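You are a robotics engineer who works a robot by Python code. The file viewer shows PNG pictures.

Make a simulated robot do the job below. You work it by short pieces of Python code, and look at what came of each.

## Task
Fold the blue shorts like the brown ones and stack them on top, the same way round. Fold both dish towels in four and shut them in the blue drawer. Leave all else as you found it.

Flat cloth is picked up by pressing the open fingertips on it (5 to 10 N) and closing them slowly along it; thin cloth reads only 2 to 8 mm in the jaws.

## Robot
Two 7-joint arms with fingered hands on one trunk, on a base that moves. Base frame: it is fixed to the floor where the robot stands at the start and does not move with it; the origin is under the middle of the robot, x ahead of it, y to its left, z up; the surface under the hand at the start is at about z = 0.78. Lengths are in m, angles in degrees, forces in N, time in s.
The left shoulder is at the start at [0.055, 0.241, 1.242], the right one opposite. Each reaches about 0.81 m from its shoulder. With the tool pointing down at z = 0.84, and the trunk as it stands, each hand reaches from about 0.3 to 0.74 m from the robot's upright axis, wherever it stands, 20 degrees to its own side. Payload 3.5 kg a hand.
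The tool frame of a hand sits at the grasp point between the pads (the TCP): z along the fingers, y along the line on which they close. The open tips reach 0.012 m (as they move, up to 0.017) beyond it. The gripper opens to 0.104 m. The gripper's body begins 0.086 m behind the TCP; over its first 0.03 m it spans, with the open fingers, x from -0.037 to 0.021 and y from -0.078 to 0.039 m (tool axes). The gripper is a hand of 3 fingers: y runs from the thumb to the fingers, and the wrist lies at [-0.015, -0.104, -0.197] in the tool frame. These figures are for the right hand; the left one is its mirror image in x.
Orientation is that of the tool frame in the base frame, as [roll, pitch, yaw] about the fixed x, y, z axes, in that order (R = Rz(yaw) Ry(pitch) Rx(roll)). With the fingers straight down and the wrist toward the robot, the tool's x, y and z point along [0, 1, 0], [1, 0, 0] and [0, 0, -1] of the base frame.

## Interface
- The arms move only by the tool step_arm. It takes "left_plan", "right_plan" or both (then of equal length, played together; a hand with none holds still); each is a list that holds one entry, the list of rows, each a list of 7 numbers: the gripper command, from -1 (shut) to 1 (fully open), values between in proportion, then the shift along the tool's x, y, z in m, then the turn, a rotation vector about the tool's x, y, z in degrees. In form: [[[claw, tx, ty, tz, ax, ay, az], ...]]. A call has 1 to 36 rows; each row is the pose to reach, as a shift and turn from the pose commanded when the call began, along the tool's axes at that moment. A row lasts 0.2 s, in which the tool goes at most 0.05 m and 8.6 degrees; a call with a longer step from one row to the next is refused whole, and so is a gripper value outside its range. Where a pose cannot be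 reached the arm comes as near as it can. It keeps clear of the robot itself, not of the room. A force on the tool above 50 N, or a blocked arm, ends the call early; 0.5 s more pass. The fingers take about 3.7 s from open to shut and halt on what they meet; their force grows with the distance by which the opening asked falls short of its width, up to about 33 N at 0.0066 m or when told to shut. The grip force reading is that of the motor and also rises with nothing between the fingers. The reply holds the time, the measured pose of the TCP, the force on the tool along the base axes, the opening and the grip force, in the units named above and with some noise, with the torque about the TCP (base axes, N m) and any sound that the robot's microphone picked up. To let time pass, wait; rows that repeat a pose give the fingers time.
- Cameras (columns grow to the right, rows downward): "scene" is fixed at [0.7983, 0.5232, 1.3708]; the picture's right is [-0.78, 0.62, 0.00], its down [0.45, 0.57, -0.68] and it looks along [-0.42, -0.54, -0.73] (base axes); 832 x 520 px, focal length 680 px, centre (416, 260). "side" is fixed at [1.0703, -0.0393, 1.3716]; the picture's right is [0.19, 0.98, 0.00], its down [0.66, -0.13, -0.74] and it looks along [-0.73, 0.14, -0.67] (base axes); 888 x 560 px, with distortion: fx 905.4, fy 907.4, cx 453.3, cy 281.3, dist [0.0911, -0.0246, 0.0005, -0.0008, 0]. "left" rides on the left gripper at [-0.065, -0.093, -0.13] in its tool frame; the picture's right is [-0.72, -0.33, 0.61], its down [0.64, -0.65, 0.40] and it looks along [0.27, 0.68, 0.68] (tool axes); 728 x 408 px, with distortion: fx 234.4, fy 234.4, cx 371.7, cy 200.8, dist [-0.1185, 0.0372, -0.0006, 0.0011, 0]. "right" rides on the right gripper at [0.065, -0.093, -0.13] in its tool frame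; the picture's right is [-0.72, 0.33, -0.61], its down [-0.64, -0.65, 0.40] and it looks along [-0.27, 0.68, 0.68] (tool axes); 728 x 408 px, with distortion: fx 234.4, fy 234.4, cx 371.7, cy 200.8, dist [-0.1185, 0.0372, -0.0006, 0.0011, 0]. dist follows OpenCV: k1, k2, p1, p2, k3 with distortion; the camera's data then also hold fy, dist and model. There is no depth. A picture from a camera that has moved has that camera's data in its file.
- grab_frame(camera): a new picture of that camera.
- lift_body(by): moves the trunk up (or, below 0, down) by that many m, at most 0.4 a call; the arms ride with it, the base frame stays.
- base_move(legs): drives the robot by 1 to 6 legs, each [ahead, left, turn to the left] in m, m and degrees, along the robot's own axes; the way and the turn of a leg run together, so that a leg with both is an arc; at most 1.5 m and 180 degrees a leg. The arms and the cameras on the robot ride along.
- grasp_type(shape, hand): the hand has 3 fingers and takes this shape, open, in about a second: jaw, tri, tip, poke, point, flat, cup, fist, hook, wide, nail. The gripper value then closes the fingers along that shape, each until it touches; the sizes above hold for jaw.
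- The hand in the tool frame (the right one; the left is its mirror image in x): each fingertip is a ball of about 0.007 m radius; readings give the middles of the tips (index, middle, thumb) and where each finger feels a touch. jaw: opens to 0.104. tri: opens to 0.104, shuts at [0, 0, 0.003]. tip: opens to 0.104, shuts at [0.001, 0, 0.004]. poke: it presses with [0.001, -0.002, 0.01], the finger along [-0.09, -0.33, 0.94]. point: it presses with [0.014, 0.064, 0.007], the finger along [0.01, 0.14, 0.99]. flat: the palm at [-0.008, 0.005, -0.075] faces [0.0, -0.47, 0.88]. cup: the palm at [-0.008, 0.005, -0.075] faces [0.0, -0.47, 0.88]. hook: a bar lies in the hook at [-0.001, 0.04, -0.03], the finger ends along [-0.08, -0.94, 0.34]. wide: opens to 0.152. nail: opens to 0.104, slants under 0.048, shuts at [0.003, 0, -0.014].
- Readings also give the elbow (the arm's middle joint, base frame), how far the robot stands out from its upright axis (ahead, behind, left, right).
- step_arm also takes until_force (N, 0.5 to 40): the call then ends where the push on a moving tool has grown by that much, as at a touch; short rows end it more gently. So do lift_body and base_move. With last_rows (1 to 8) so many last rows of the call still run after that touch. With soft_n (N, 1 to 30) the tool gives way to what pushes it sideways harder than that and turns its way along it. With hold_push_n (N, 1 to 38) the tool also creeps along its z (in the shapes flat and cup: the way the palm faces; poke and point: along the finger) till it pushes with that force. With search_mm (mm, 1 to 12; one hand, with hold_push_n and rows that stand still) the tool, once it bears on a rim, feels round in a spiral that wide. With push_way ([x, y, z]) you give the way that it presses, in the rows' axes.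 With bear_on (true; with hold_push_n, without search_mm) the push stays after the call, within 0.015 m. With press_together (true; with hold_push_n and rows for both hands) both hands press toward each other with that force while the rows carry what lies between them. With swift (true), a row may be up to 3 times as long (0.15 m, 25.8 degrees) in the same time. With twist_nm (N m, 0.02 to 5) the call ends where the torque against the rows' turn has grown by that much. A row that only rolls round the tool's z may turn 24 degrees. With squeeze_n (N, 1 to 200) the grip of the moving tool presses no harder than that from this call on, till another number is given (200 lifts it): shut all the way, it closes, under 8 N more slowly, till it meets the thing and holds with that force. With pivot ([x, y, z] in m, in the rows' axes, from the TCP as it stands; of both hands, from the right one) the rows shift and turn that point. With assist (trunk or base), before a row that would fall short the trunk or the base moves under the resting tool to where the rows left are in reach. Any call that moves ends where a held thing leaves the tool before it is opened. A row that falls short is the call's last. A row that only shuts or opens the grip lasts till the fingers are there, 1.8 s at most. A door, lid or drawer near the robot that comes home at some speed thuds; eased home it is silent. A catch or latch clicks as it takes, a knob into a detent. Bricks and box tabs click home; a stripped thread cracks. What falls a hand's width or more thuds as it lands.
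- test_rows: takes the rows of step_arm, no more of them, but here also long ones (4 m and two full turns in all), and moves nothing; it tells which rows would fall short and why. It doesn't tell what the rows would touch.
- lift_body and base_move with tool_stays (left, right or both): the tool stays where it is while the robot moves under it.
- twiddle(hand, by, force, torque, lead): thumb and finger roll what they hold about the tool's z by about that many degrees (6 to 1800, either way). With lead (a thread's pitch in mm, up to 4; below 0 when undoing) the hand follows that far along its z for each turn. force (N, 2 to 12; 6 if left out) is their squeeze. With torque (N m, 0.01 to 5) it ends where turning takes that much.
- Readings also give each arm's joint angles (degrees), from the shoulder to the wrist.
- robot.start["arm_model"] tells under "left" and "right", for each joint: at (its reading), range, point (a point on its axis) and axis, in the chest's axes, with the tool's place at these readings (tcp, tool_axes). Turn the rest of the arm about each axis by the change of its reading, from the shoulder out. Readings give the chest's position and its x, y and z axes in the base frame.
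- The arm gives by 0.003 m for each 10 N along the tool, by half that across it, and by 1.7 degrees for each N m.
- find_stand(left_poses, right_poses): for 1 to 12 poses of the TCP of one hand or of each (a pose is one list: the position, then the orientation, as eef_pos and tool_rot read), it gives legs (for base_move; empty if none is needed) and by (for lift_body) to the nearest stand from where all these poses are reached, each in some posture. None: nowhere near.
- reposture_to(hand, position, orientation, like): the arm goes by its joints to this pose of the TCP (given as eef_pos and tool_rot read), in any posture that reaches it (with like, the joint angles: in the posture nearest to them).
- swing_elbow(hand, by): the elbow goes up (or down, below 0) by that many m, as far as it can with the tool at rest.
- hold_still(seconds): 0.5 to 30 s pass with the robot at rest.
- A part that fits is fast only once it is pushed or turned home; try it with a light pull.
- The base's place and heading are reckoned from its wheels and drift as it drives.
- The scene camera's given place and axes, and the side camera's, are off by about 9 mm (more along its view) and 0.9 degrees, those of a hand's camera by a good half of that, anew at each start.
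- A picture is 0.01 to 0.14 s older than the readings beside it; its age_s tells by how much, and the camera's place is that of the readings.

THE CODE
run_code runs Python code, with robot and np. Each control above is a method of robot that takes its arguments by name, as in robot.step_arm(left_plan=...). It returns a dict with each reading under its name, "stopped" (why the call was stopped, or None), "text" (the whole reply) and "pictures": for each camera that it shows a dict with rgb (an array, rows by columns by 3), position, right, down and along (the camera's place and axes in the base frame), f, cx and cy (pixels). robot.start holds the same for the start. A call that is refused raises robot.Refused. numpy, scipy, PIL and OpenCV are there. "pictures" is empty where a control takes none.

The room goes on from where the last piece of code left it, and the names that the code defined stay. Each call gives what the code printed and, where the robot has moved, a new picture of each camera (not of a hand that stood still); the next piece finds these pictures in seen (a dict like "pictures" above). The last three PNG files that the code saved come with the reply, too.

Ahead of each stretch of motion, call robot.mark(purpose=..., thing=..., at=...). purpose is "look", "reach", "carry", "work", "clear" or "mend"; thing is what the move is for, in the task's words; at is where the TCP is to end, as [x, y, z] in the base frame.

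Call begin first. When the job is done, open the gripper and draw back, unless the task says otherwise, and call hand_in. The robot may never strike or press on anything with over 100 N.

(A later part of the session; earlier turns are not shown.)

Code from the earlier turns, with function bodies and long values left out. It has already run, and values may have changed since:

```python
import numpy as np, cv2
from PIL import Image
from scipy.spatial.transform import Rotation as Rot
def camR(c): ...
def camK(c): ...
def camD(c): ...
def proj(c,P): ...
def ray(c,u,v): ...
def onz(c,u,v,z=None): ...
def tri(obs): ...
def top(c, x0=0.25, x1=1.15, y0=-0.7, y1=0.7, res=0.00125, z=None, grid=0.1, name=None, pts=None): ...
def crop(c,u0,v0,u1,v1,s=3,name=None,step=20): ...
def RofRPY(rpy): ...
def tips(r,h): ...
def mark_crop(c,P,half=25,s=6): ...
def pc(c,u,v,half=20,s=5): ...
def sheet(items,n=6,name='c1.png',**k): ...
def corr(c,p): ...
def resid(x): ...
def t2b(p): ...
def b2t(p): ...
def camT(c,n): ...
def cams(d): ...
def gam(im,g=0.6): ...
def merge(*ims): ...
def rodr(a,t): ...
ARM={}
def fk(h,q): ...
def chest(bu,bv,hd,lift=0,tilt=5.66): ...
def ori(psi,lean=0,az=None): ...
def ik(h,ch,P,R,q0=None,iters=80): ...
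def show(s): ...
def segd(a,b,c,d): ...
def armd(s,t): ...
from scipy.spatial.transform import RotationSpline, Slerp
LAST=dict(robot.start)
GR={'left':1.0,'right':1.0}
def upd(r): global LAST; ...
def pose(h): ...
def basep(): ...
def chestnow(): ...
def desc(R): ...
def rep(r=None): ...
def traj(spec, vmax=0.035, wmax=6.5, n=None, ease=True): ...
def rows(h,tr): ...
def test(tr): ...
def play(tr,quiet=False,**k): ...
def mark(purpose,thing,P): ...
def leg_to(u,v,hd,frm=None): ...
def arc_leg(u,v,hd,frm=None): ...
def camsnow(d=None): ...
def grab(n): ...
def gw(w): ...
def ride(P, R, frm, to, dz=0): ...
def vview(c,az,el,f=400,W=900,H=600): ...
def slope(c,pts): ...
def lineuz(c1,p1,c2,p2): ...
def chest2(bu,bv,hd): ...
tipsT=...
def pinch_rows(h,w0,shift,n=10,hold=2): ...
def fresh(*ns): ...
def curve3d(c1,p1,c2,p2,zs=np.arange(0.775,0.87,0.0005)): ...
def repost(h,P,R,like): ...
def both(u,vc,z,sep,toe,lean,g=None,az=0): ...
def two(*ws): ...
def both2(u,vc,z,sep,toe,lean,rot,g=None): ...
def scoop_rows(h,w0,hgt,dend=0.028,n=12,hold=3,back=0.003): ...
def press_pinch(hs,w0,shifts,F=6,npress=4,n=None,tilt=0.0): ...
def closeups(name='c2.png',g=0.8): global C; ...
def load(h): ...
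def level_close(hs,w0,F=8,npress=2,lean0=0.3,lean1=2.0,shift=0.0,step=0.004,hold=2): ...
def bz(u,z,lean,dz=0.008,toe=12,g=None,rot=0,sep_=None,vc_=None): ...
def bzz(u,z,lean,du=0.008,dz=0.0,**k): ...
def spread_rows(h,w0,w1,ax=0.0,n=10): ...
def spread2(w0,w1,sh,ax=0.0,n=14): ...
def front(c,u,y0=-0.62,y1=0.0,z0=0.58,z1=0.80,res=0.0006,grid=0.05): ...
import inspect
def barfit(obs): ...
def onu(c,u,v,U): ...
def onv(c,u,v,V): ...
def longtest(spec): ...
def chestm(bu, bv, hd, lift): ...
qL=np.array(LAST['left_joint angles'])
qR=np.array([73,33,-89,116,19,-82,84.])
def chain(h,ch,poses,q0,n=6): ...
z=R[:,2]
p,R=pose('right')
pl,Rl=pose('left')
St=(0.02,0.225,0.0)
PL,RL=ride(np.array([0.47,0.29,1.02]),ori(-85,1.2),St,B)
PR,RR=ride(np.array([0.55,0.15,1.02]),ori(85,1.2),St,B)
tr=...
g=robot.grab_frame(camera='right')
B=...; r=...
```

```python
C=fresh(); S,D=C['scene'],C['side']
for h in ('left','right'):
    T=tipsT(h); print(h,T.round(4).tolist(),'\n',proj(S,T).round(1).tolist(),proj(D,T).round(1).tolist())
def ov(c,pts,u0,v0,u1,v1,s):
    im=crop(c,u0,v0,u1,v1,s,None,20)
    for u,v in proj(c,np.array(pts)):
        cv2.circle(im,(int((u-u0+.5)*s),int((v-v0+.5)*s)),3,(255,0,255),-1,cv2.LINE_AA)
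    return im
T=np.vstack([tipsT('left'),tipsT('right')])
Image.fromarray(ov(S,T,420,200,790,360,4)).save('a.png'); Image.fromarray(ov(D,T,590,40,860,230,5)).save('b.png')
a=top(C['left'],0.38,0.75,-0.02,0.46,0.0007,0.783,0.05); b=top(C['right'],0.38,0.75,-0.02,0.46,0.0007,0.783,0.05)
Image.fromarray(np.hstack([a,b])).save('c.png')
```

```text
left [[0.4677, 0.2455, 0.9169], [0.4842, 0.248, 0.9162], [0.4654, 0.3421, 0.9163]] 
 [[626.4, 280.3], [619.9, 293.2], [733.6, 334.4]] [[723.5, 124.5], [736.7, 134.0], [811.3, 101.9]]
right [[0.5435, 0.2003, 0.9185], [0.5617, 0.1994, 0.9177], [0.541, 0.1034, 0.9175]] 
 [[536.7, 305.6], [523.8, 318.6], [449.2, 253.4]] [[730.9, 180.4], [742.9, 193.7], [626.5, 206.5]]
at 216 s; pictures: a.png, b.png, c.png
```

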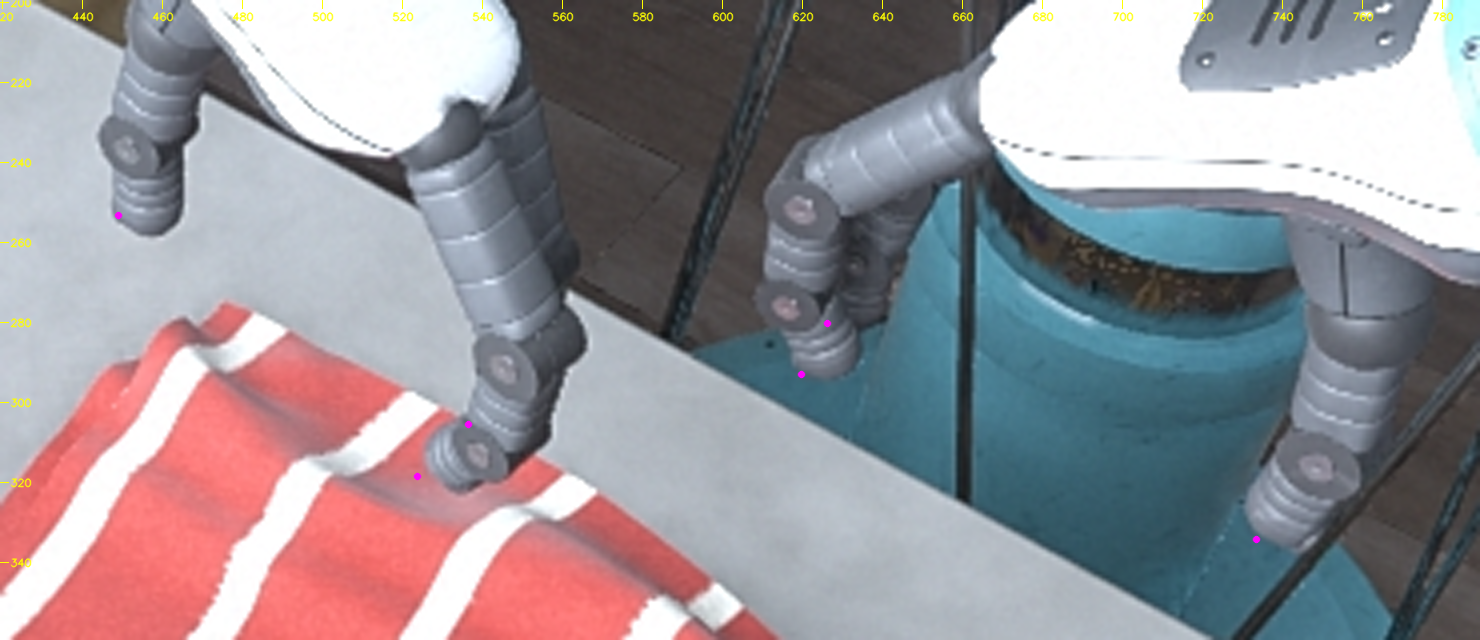

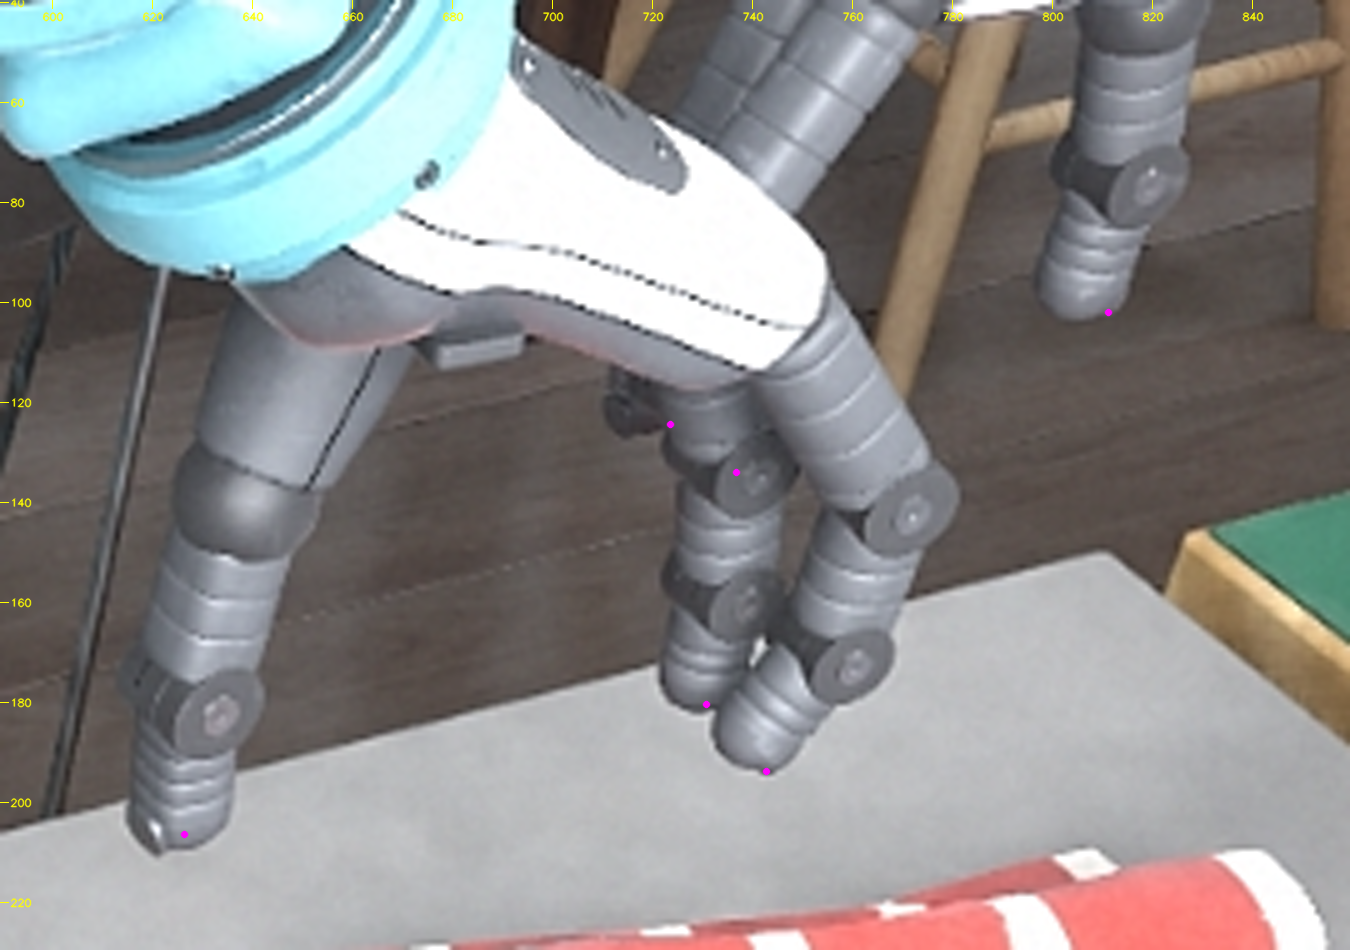

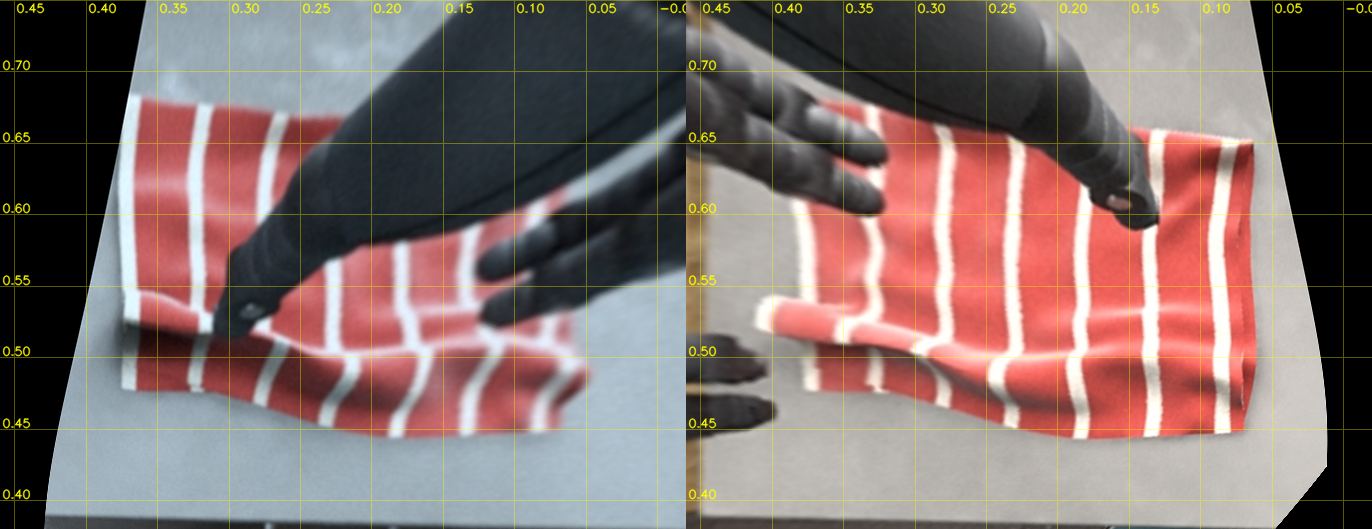

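```python
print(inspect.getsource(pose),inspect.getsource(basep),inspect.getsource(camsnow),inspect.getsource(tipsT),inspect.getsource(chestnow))
print(tri([(S,456.3,249.5),(D,625.5,200)])[0]-tipsT('right')[2], tri([(S,740.5,326),(D,806,94.5)])[0]-tipsT('left')[2], tri([(S,533.5,313.5),(D,741.3,185.5)])[0]-tipsT('right')[1])
OFF=np.array([-0.008,0.001,0.0])
NL=np.array([0.487,0.2235,0.799]); FR_=np.array([0.617,0.217,0.799])
tr=traj({'left':[(NL+[-0.003,0.008,0.05],ori(-92,1.2),gw(0.08)),(NL,ori(-93,1.2),None)],'right':[(FR_+[-0.005,-0.008,0.05],ori(87,1.2),gw(0.08)),(FR_,ori(87,1.2),None)]},vmax=0.028)
t=test(tr)
```

```text
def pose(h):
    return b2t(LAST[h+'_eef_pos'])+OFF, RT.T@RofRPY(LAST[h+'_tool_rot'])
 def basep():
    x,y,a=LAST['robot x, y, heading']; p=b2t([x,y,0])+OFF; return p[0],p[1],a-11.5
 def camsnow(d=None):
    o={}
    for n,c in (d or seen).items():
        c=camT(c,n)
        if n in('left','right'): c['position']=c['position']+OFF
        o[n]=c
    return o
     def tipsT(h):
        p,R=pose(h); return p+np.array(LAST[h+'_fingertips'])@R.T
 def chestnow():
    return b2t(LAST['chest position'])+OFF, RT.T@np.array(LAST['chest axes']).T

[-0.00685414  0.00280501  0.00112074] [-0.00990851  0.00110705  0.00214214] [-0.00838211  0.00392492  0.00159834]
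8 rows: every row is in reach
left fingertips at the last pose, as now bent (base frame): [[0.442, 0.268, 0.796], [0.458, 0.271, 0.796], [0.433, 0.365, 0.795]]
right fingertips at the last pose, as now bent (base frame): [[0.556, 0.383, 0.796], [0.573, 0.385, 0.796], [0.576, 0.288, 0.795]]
at 216 s; pictures: scene, side
```

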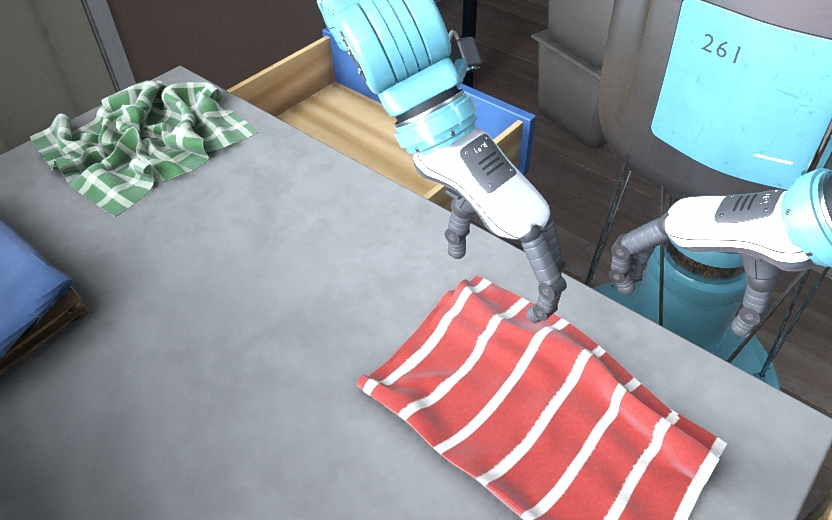

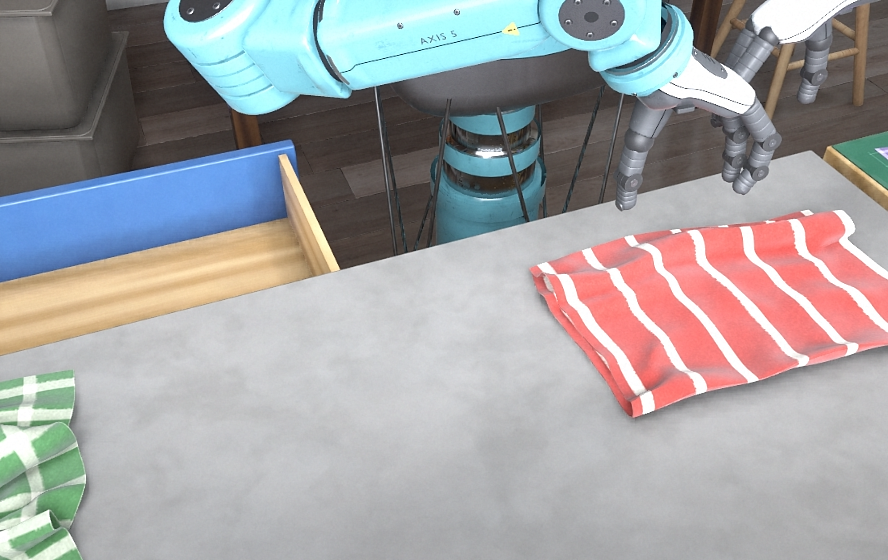

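```python
OFF=np.array([-0.008,0.002,0.0])
tr=traj({'left':[(NL+[-0.003,0.008,0.05],ori(-92,1.2),gw(0.08)),(NL,ori(-93,1.2),None)],'right':[(FR_+[-0.005,-0.008,0.05],ori(87,1.2),gw(0.08)),(FR_,ori(87,1.2),None)]},vmax=0.028)
mark('reach','red dish towel',FR_)
r=play(tr)
```

```text
stopped: None | clock 218.5
  left joints allow a turn about the tool's z of : [100.0, -110.0]
  right joints allow a turn about the tool's z of : [70.0, -20.0]
  left [0.4866, 0.2231, 0.7992] (np.float64(-92.6), np.float64(1.4), -97) w 0.0804 g 0.0 F [-0.1, -0.2, 0.3] el [0.35, 0.56, 0.95] q [64, 21, -62, 92, 77, -69, -35]
  right [0.617, 0.2173, 0.7995] (np.float64(86.8), np.float64(1.3), 87) w 0.0798 g 0.1 F [0.3, -0.2, -0.2] el [0.38, -0.03, 1.0] q [76, 9, -60, 51, 86, -69, -58]
  base [0.017, 0.234, 0.0] chest [0.087, 0.233, 1.124] tilt 11.7 [-0.218, 0.536]
at 218 s; pictures: scene, right, left, side
```

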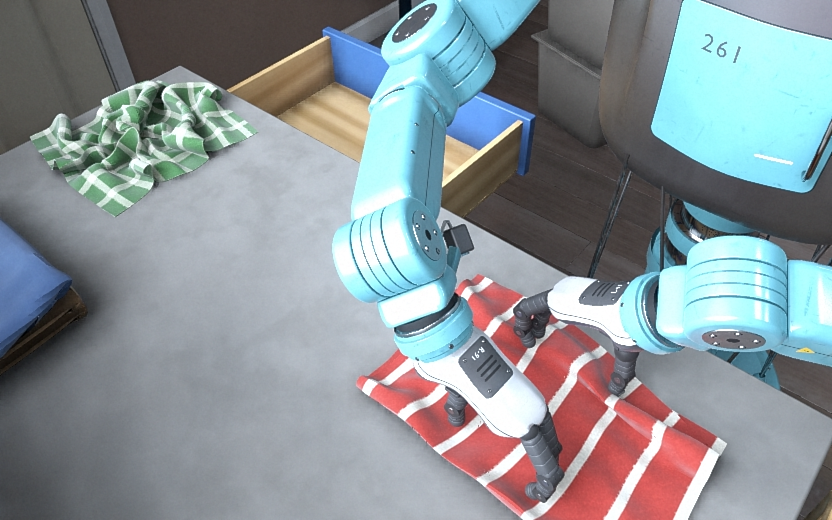

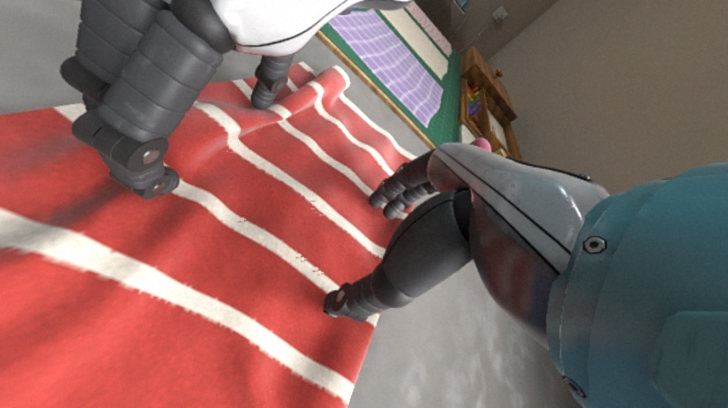

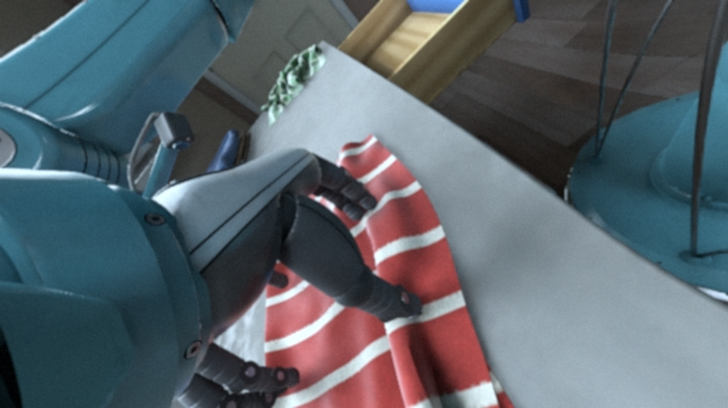

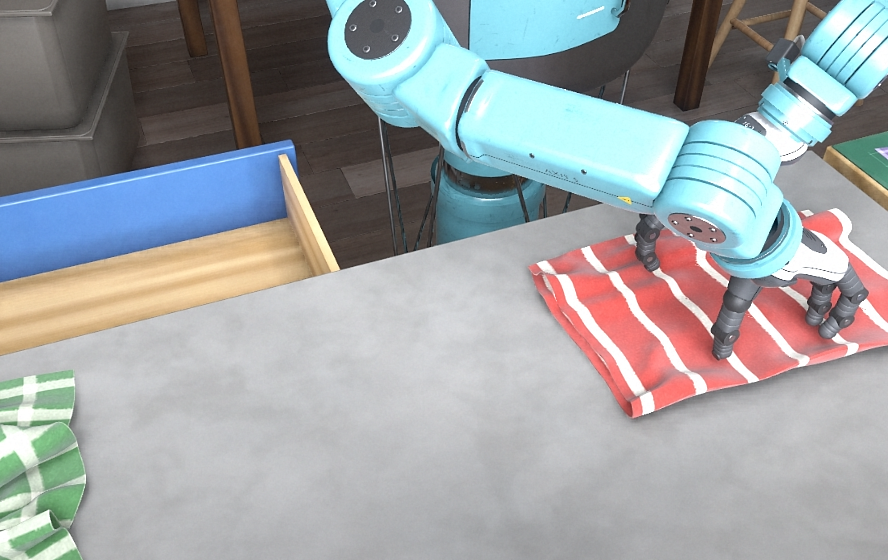

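```python
mark('reach','red dish towel',(0.617,0.217,0.793))
r=level_close(['left','right'],0.08,F=8,npress=5,lean0=1.2,lean1=3.0)
closeups()
```

```text
stopped: None | clock 226.8
  left_mean force : [-0.27, 0.47, 8.98]
  right_mean force : [0.0, -0.1, 7.79]
  left joints allow a turn about the tool's z of : [140.0, -120.0]
  right joints allow a turn about the tool's z of : [80.0, -10.0]
  left [0.4879, 0.2227, 0.7923] (np.float64(-93.0), np.float64(3.0), -85) w 0.0069 g 33.1 F [0.4, 0.8, 9.5] el [0.34, 0.56, 0.95] q [63, 21, -62, 92, 77, -68, -38]
  right [0.6172, 0.2184, 0.7924] (np.float64(87.0), np.float64(3.3), 82) w 0.0114 g 32.8 F [0.3, 0.1, 7.5] el [0.38, -0.03, 1.0] q [74, 9, -59, 50, 87, -68, -60]
  base [0.017, 0.234, 0.0] chest [0.086, 0.233, 1.124] tilt 11.6 [-0.218, 0.536]
left tips tool [[-0.0079, 0.0094, 0.0032], [0.0121, 0.0118, 0.0032], [0.0039, 0.0023, -0.0021]] ([0.4, -0.4, -9.5], [-0.061, 0.074, -0.037], 'cop y 0.006 x 0.008')
right tips tool [[0.0078, 0.0129, 0.0026], [-0.0107, 0.013, 0.0028], [0.0039, -0.0011, -0.0016]] ([-0.4, 0.6, -7.5], [-0.106, -0.037, 0.008], 'cop y 0.014 x -0.005')
at 227 s; pictures: scene, right, left, side, c2.png
```

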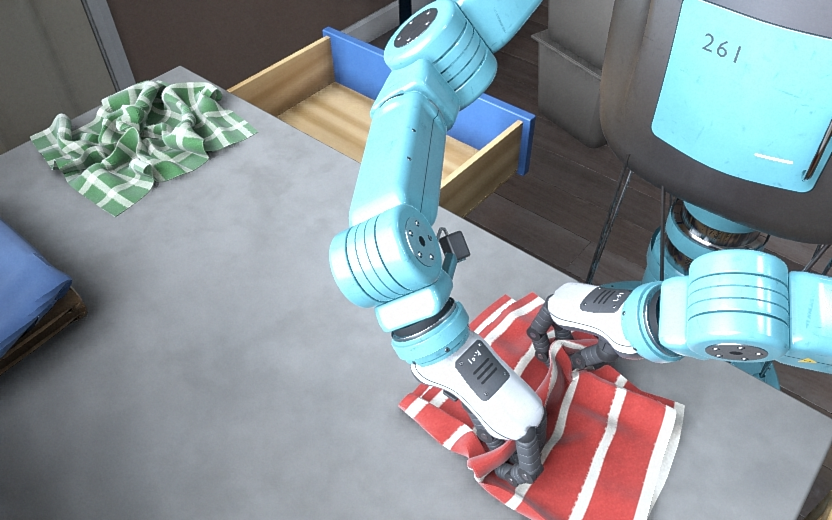

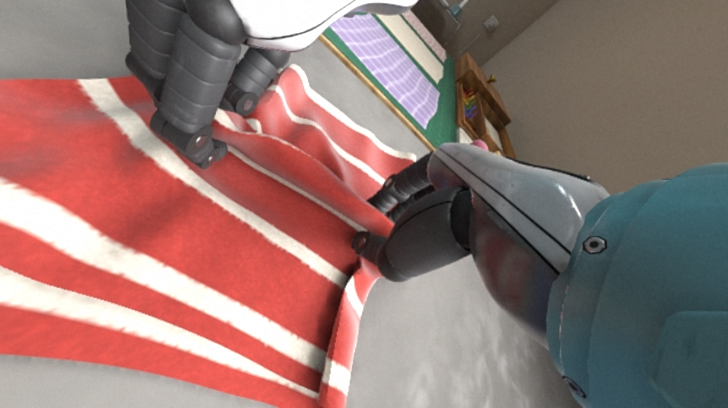

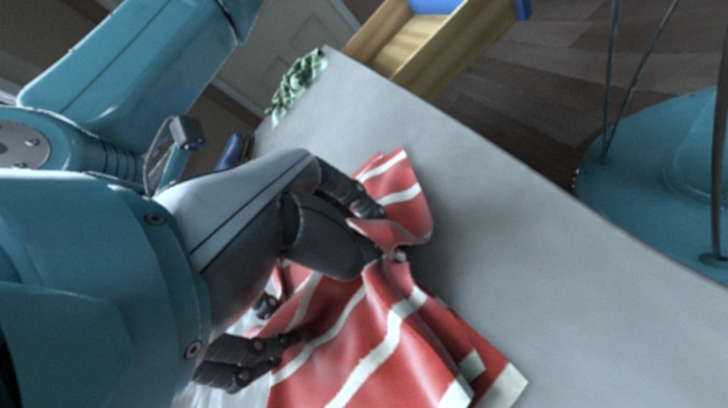

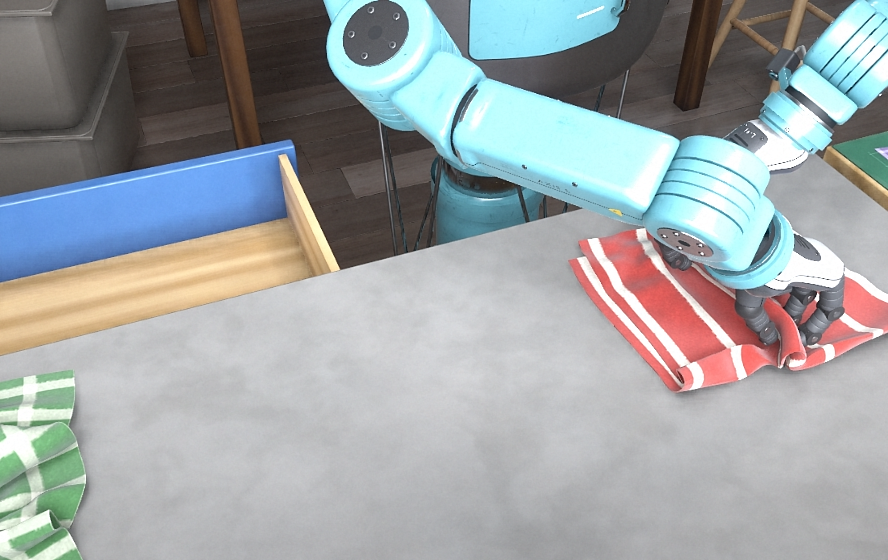

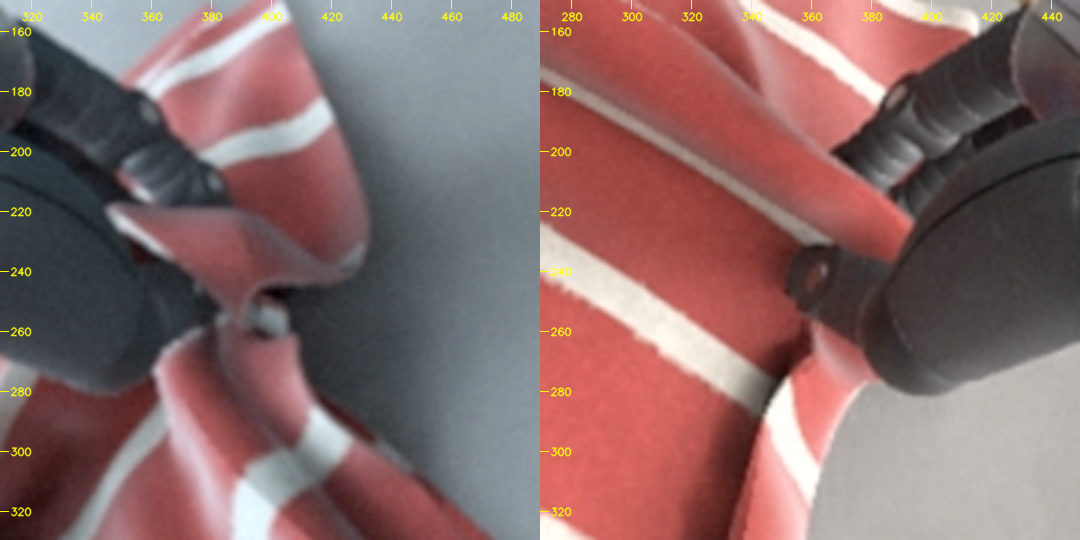

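```python
pl,Rl=pose('left'); pr,Rr=pose('right')
mark('work','red dish towel',pr+[0,0,0.18])
tr=traj({'left':[(pl+[0,0,0.055],None,-1)],'right':[(pr+[0,0,0.055],None,-1)]},vmax=0.014)
r=play(tr)
C=fresh()
Image.fromarray(gam(crop(C['left'],250,100,600,408,3),0.8)).save('a.png')
crop(C['scene'],370,250,720,520,3,'b.png')
crop(C['side'],540,170,888,430,3,'c.png')
```

```text
stopped: None | clock 229.4
  left joints allow a turn about the tool's z of : [140.0, -180.0]
  right joints allow a turn about the tool's z of : [80.0, -20.0]
  left [0.4871, 0.2229, 0.8423] (np.float64(-93.0), np.float64(2.9), -95) w 0.0054 g 32.7 F [0.4, 0.0, -0.5] el [0.35, 0.56, 0.97] q [67, 22, -60, 95, 80, -73, -32]
  right [0.6171, 0.2172, 0.8422] (np.float64(86.9), np.float64(2.9), 85) w 0.0108 g 33.2 F [-0.4, 0.3, -0.7] el [0.39, -0.04, 1.01] q [78, 11, -58, 56, 87, -73, -54]
  base [0.017, 0.234, 0.0] chest [0.087, 0.233, 1.124] tilt 11.7 [-0.218, 0.536]
at 230 s; pictures: scene, right, left, side, a.png, b.png, c.png
```

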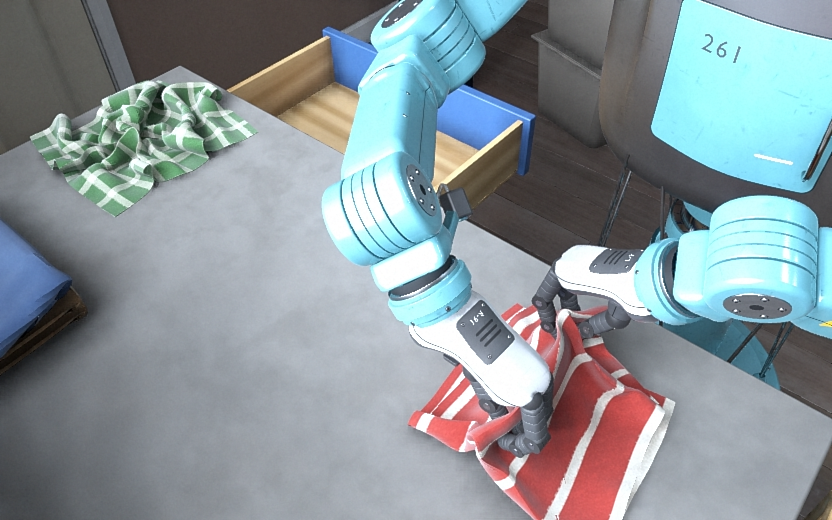

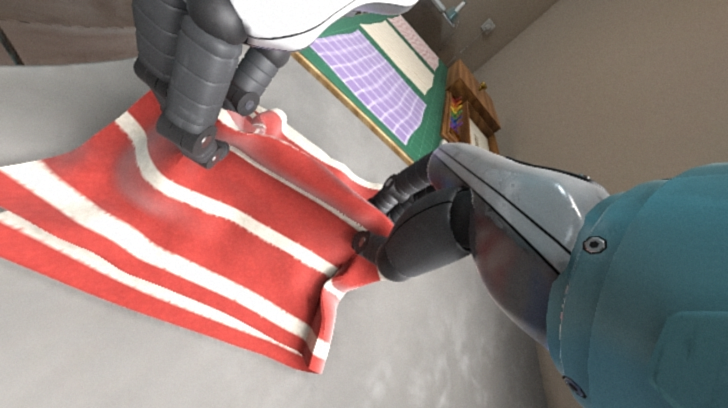

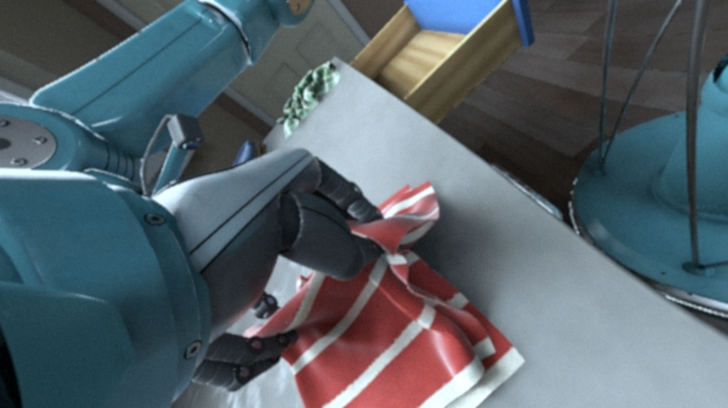

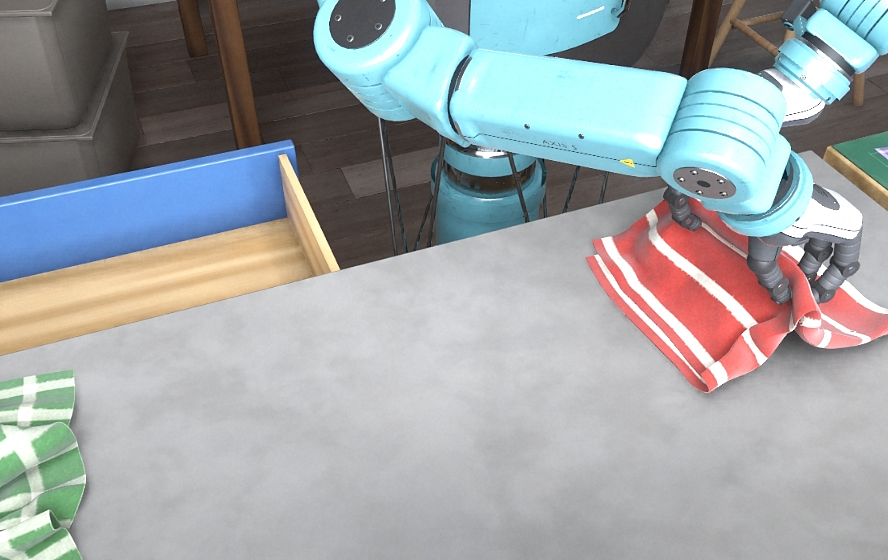

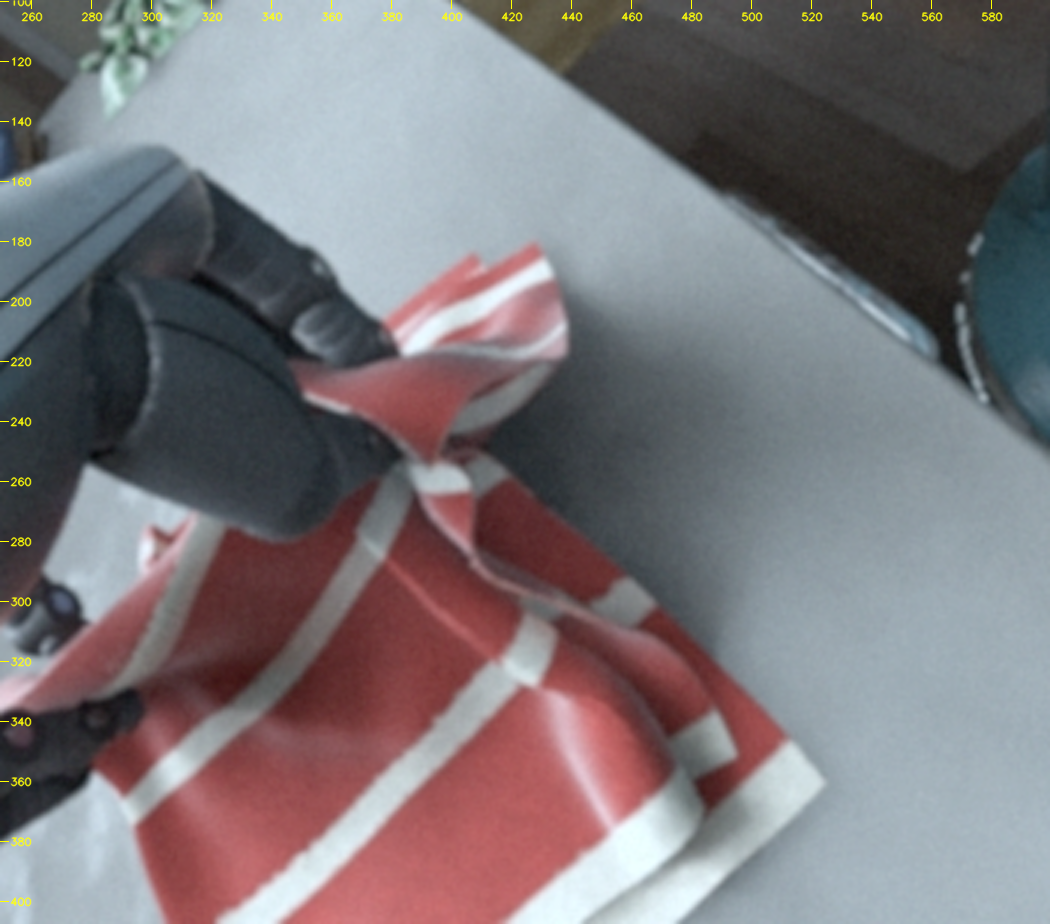

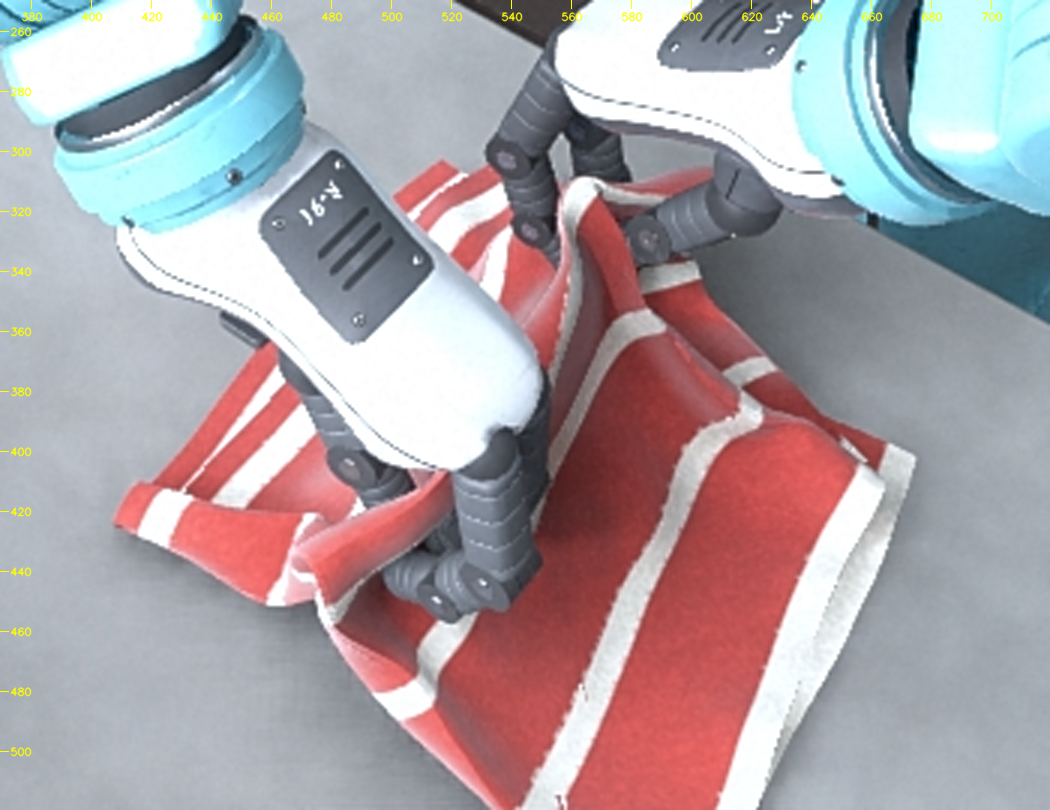

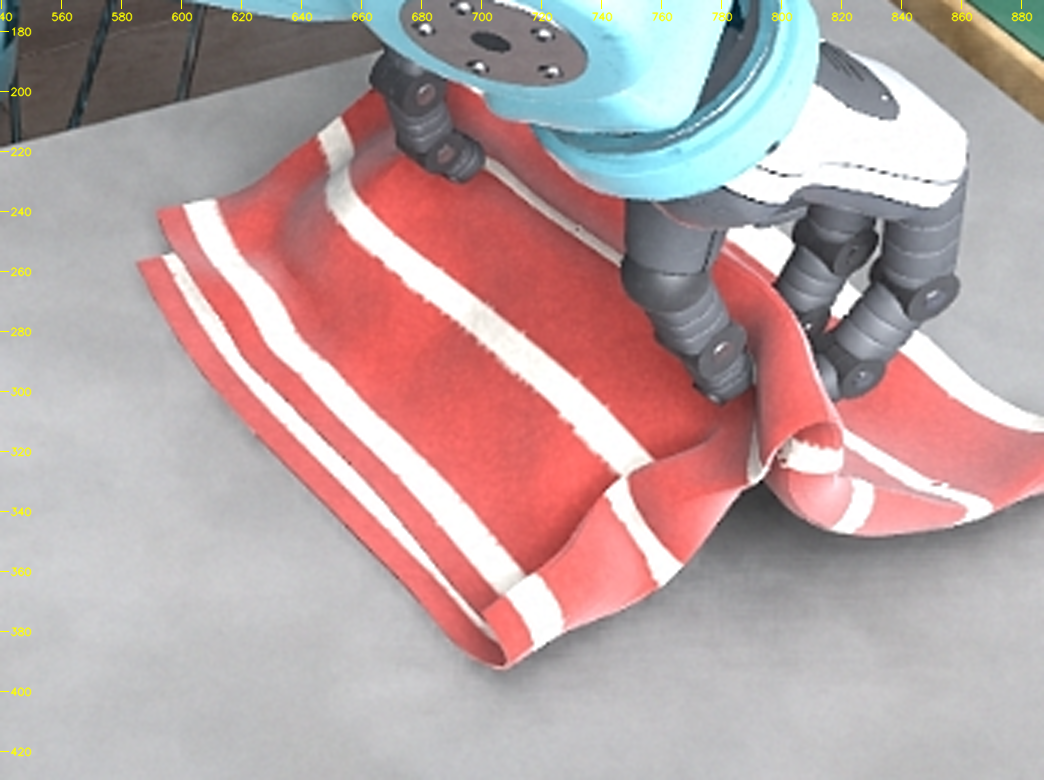

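```python
print(tri([(C['left'],416,257),(C['scene'],602,340)]), tri([(C['left'],465,298),(C['scene'],626,371)]), tri([(C['left'],525,360),(C['scene'],674,402)]))
pl,Rl=pose('left'); pr,Rr=pose('right')
tr=traj({'left':[(pl+[0,0,0.10],None,-1)],'right':[(pr+[0,0,0.10],None,-1)]},vmax=0.018)
t=test(tr)
q=tri([(C['left'],416,257),(C['scene'],602,340)])[0]
if q[2]>0.795 and 'every' in t['text']:
    r=play(tr)
    C=fresh()
    Image.fromarray(gam(crop(C['left'],250,100,600,408,3),0.8)).save('a.png')
    crop(C['scene'],370,200,720,500,3,'b.png')
    crop(C['side'],540,100,888,400,3,'c.png')
```

```text
(array([0.47050031, 0.24082912, 0.82835192]), [0.0004450855993380235, 0.00044508559933807744]) (array([0.46453497, 0.27199163, 0.79562517]), [0.0004936898151726221, 0.0004936898151726143]) (array([0.45788363, 0.32174179, 0.78286355]), [0.001616187421606118, 0.0016161874216062094])
8 rows: every row is in reach
left fingertips at the last pose, as now bent (base frame): [[0.436, 0.305, 0.94], [0.456, 0.304, 0.939], [0.446, 0.314, 0.944]]
right fingertips at the last pose, as now bent (base frame): [[0.56, 0.349, 0.939], [0.577, 0.35, 0.94], [0.567, 0.334, 0.943]]
stopped: None | clock 231.5
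  left joints allow a turn about the tool's z of : [140.0, -190.0]
  right joints allow a turn about the tool's z of : [80.0, -20.0]
  left [0.4866, 0.2228, 0.9427] (np.float64(-93.0), np.float64(2.9), -95) w 0.0054 g 32.8 F [-0.0, -0.1, -0.3] el [0.38, 0.55, 1.01] q [77, 20, -54, 98, 86, -82, -24]
  right [0.6168, 0.2175, 0.9421] (np.float64(86.9), np.float64(2.9), 85) w 0.0108 g 32.8 F [-0.7, 0.1, -0.7] el [0.4, -0.05, 1.06] q [87, 12, -56, 60, 90, -80, -46]
  base [0.017, 0.234, 0.0] chest [0.086, 0.233, 1.124] tilt 11.6 [-0.218, 0.536]
at 233 s; pictures: scene, right, left, side, a.png, b.png, c.png
```

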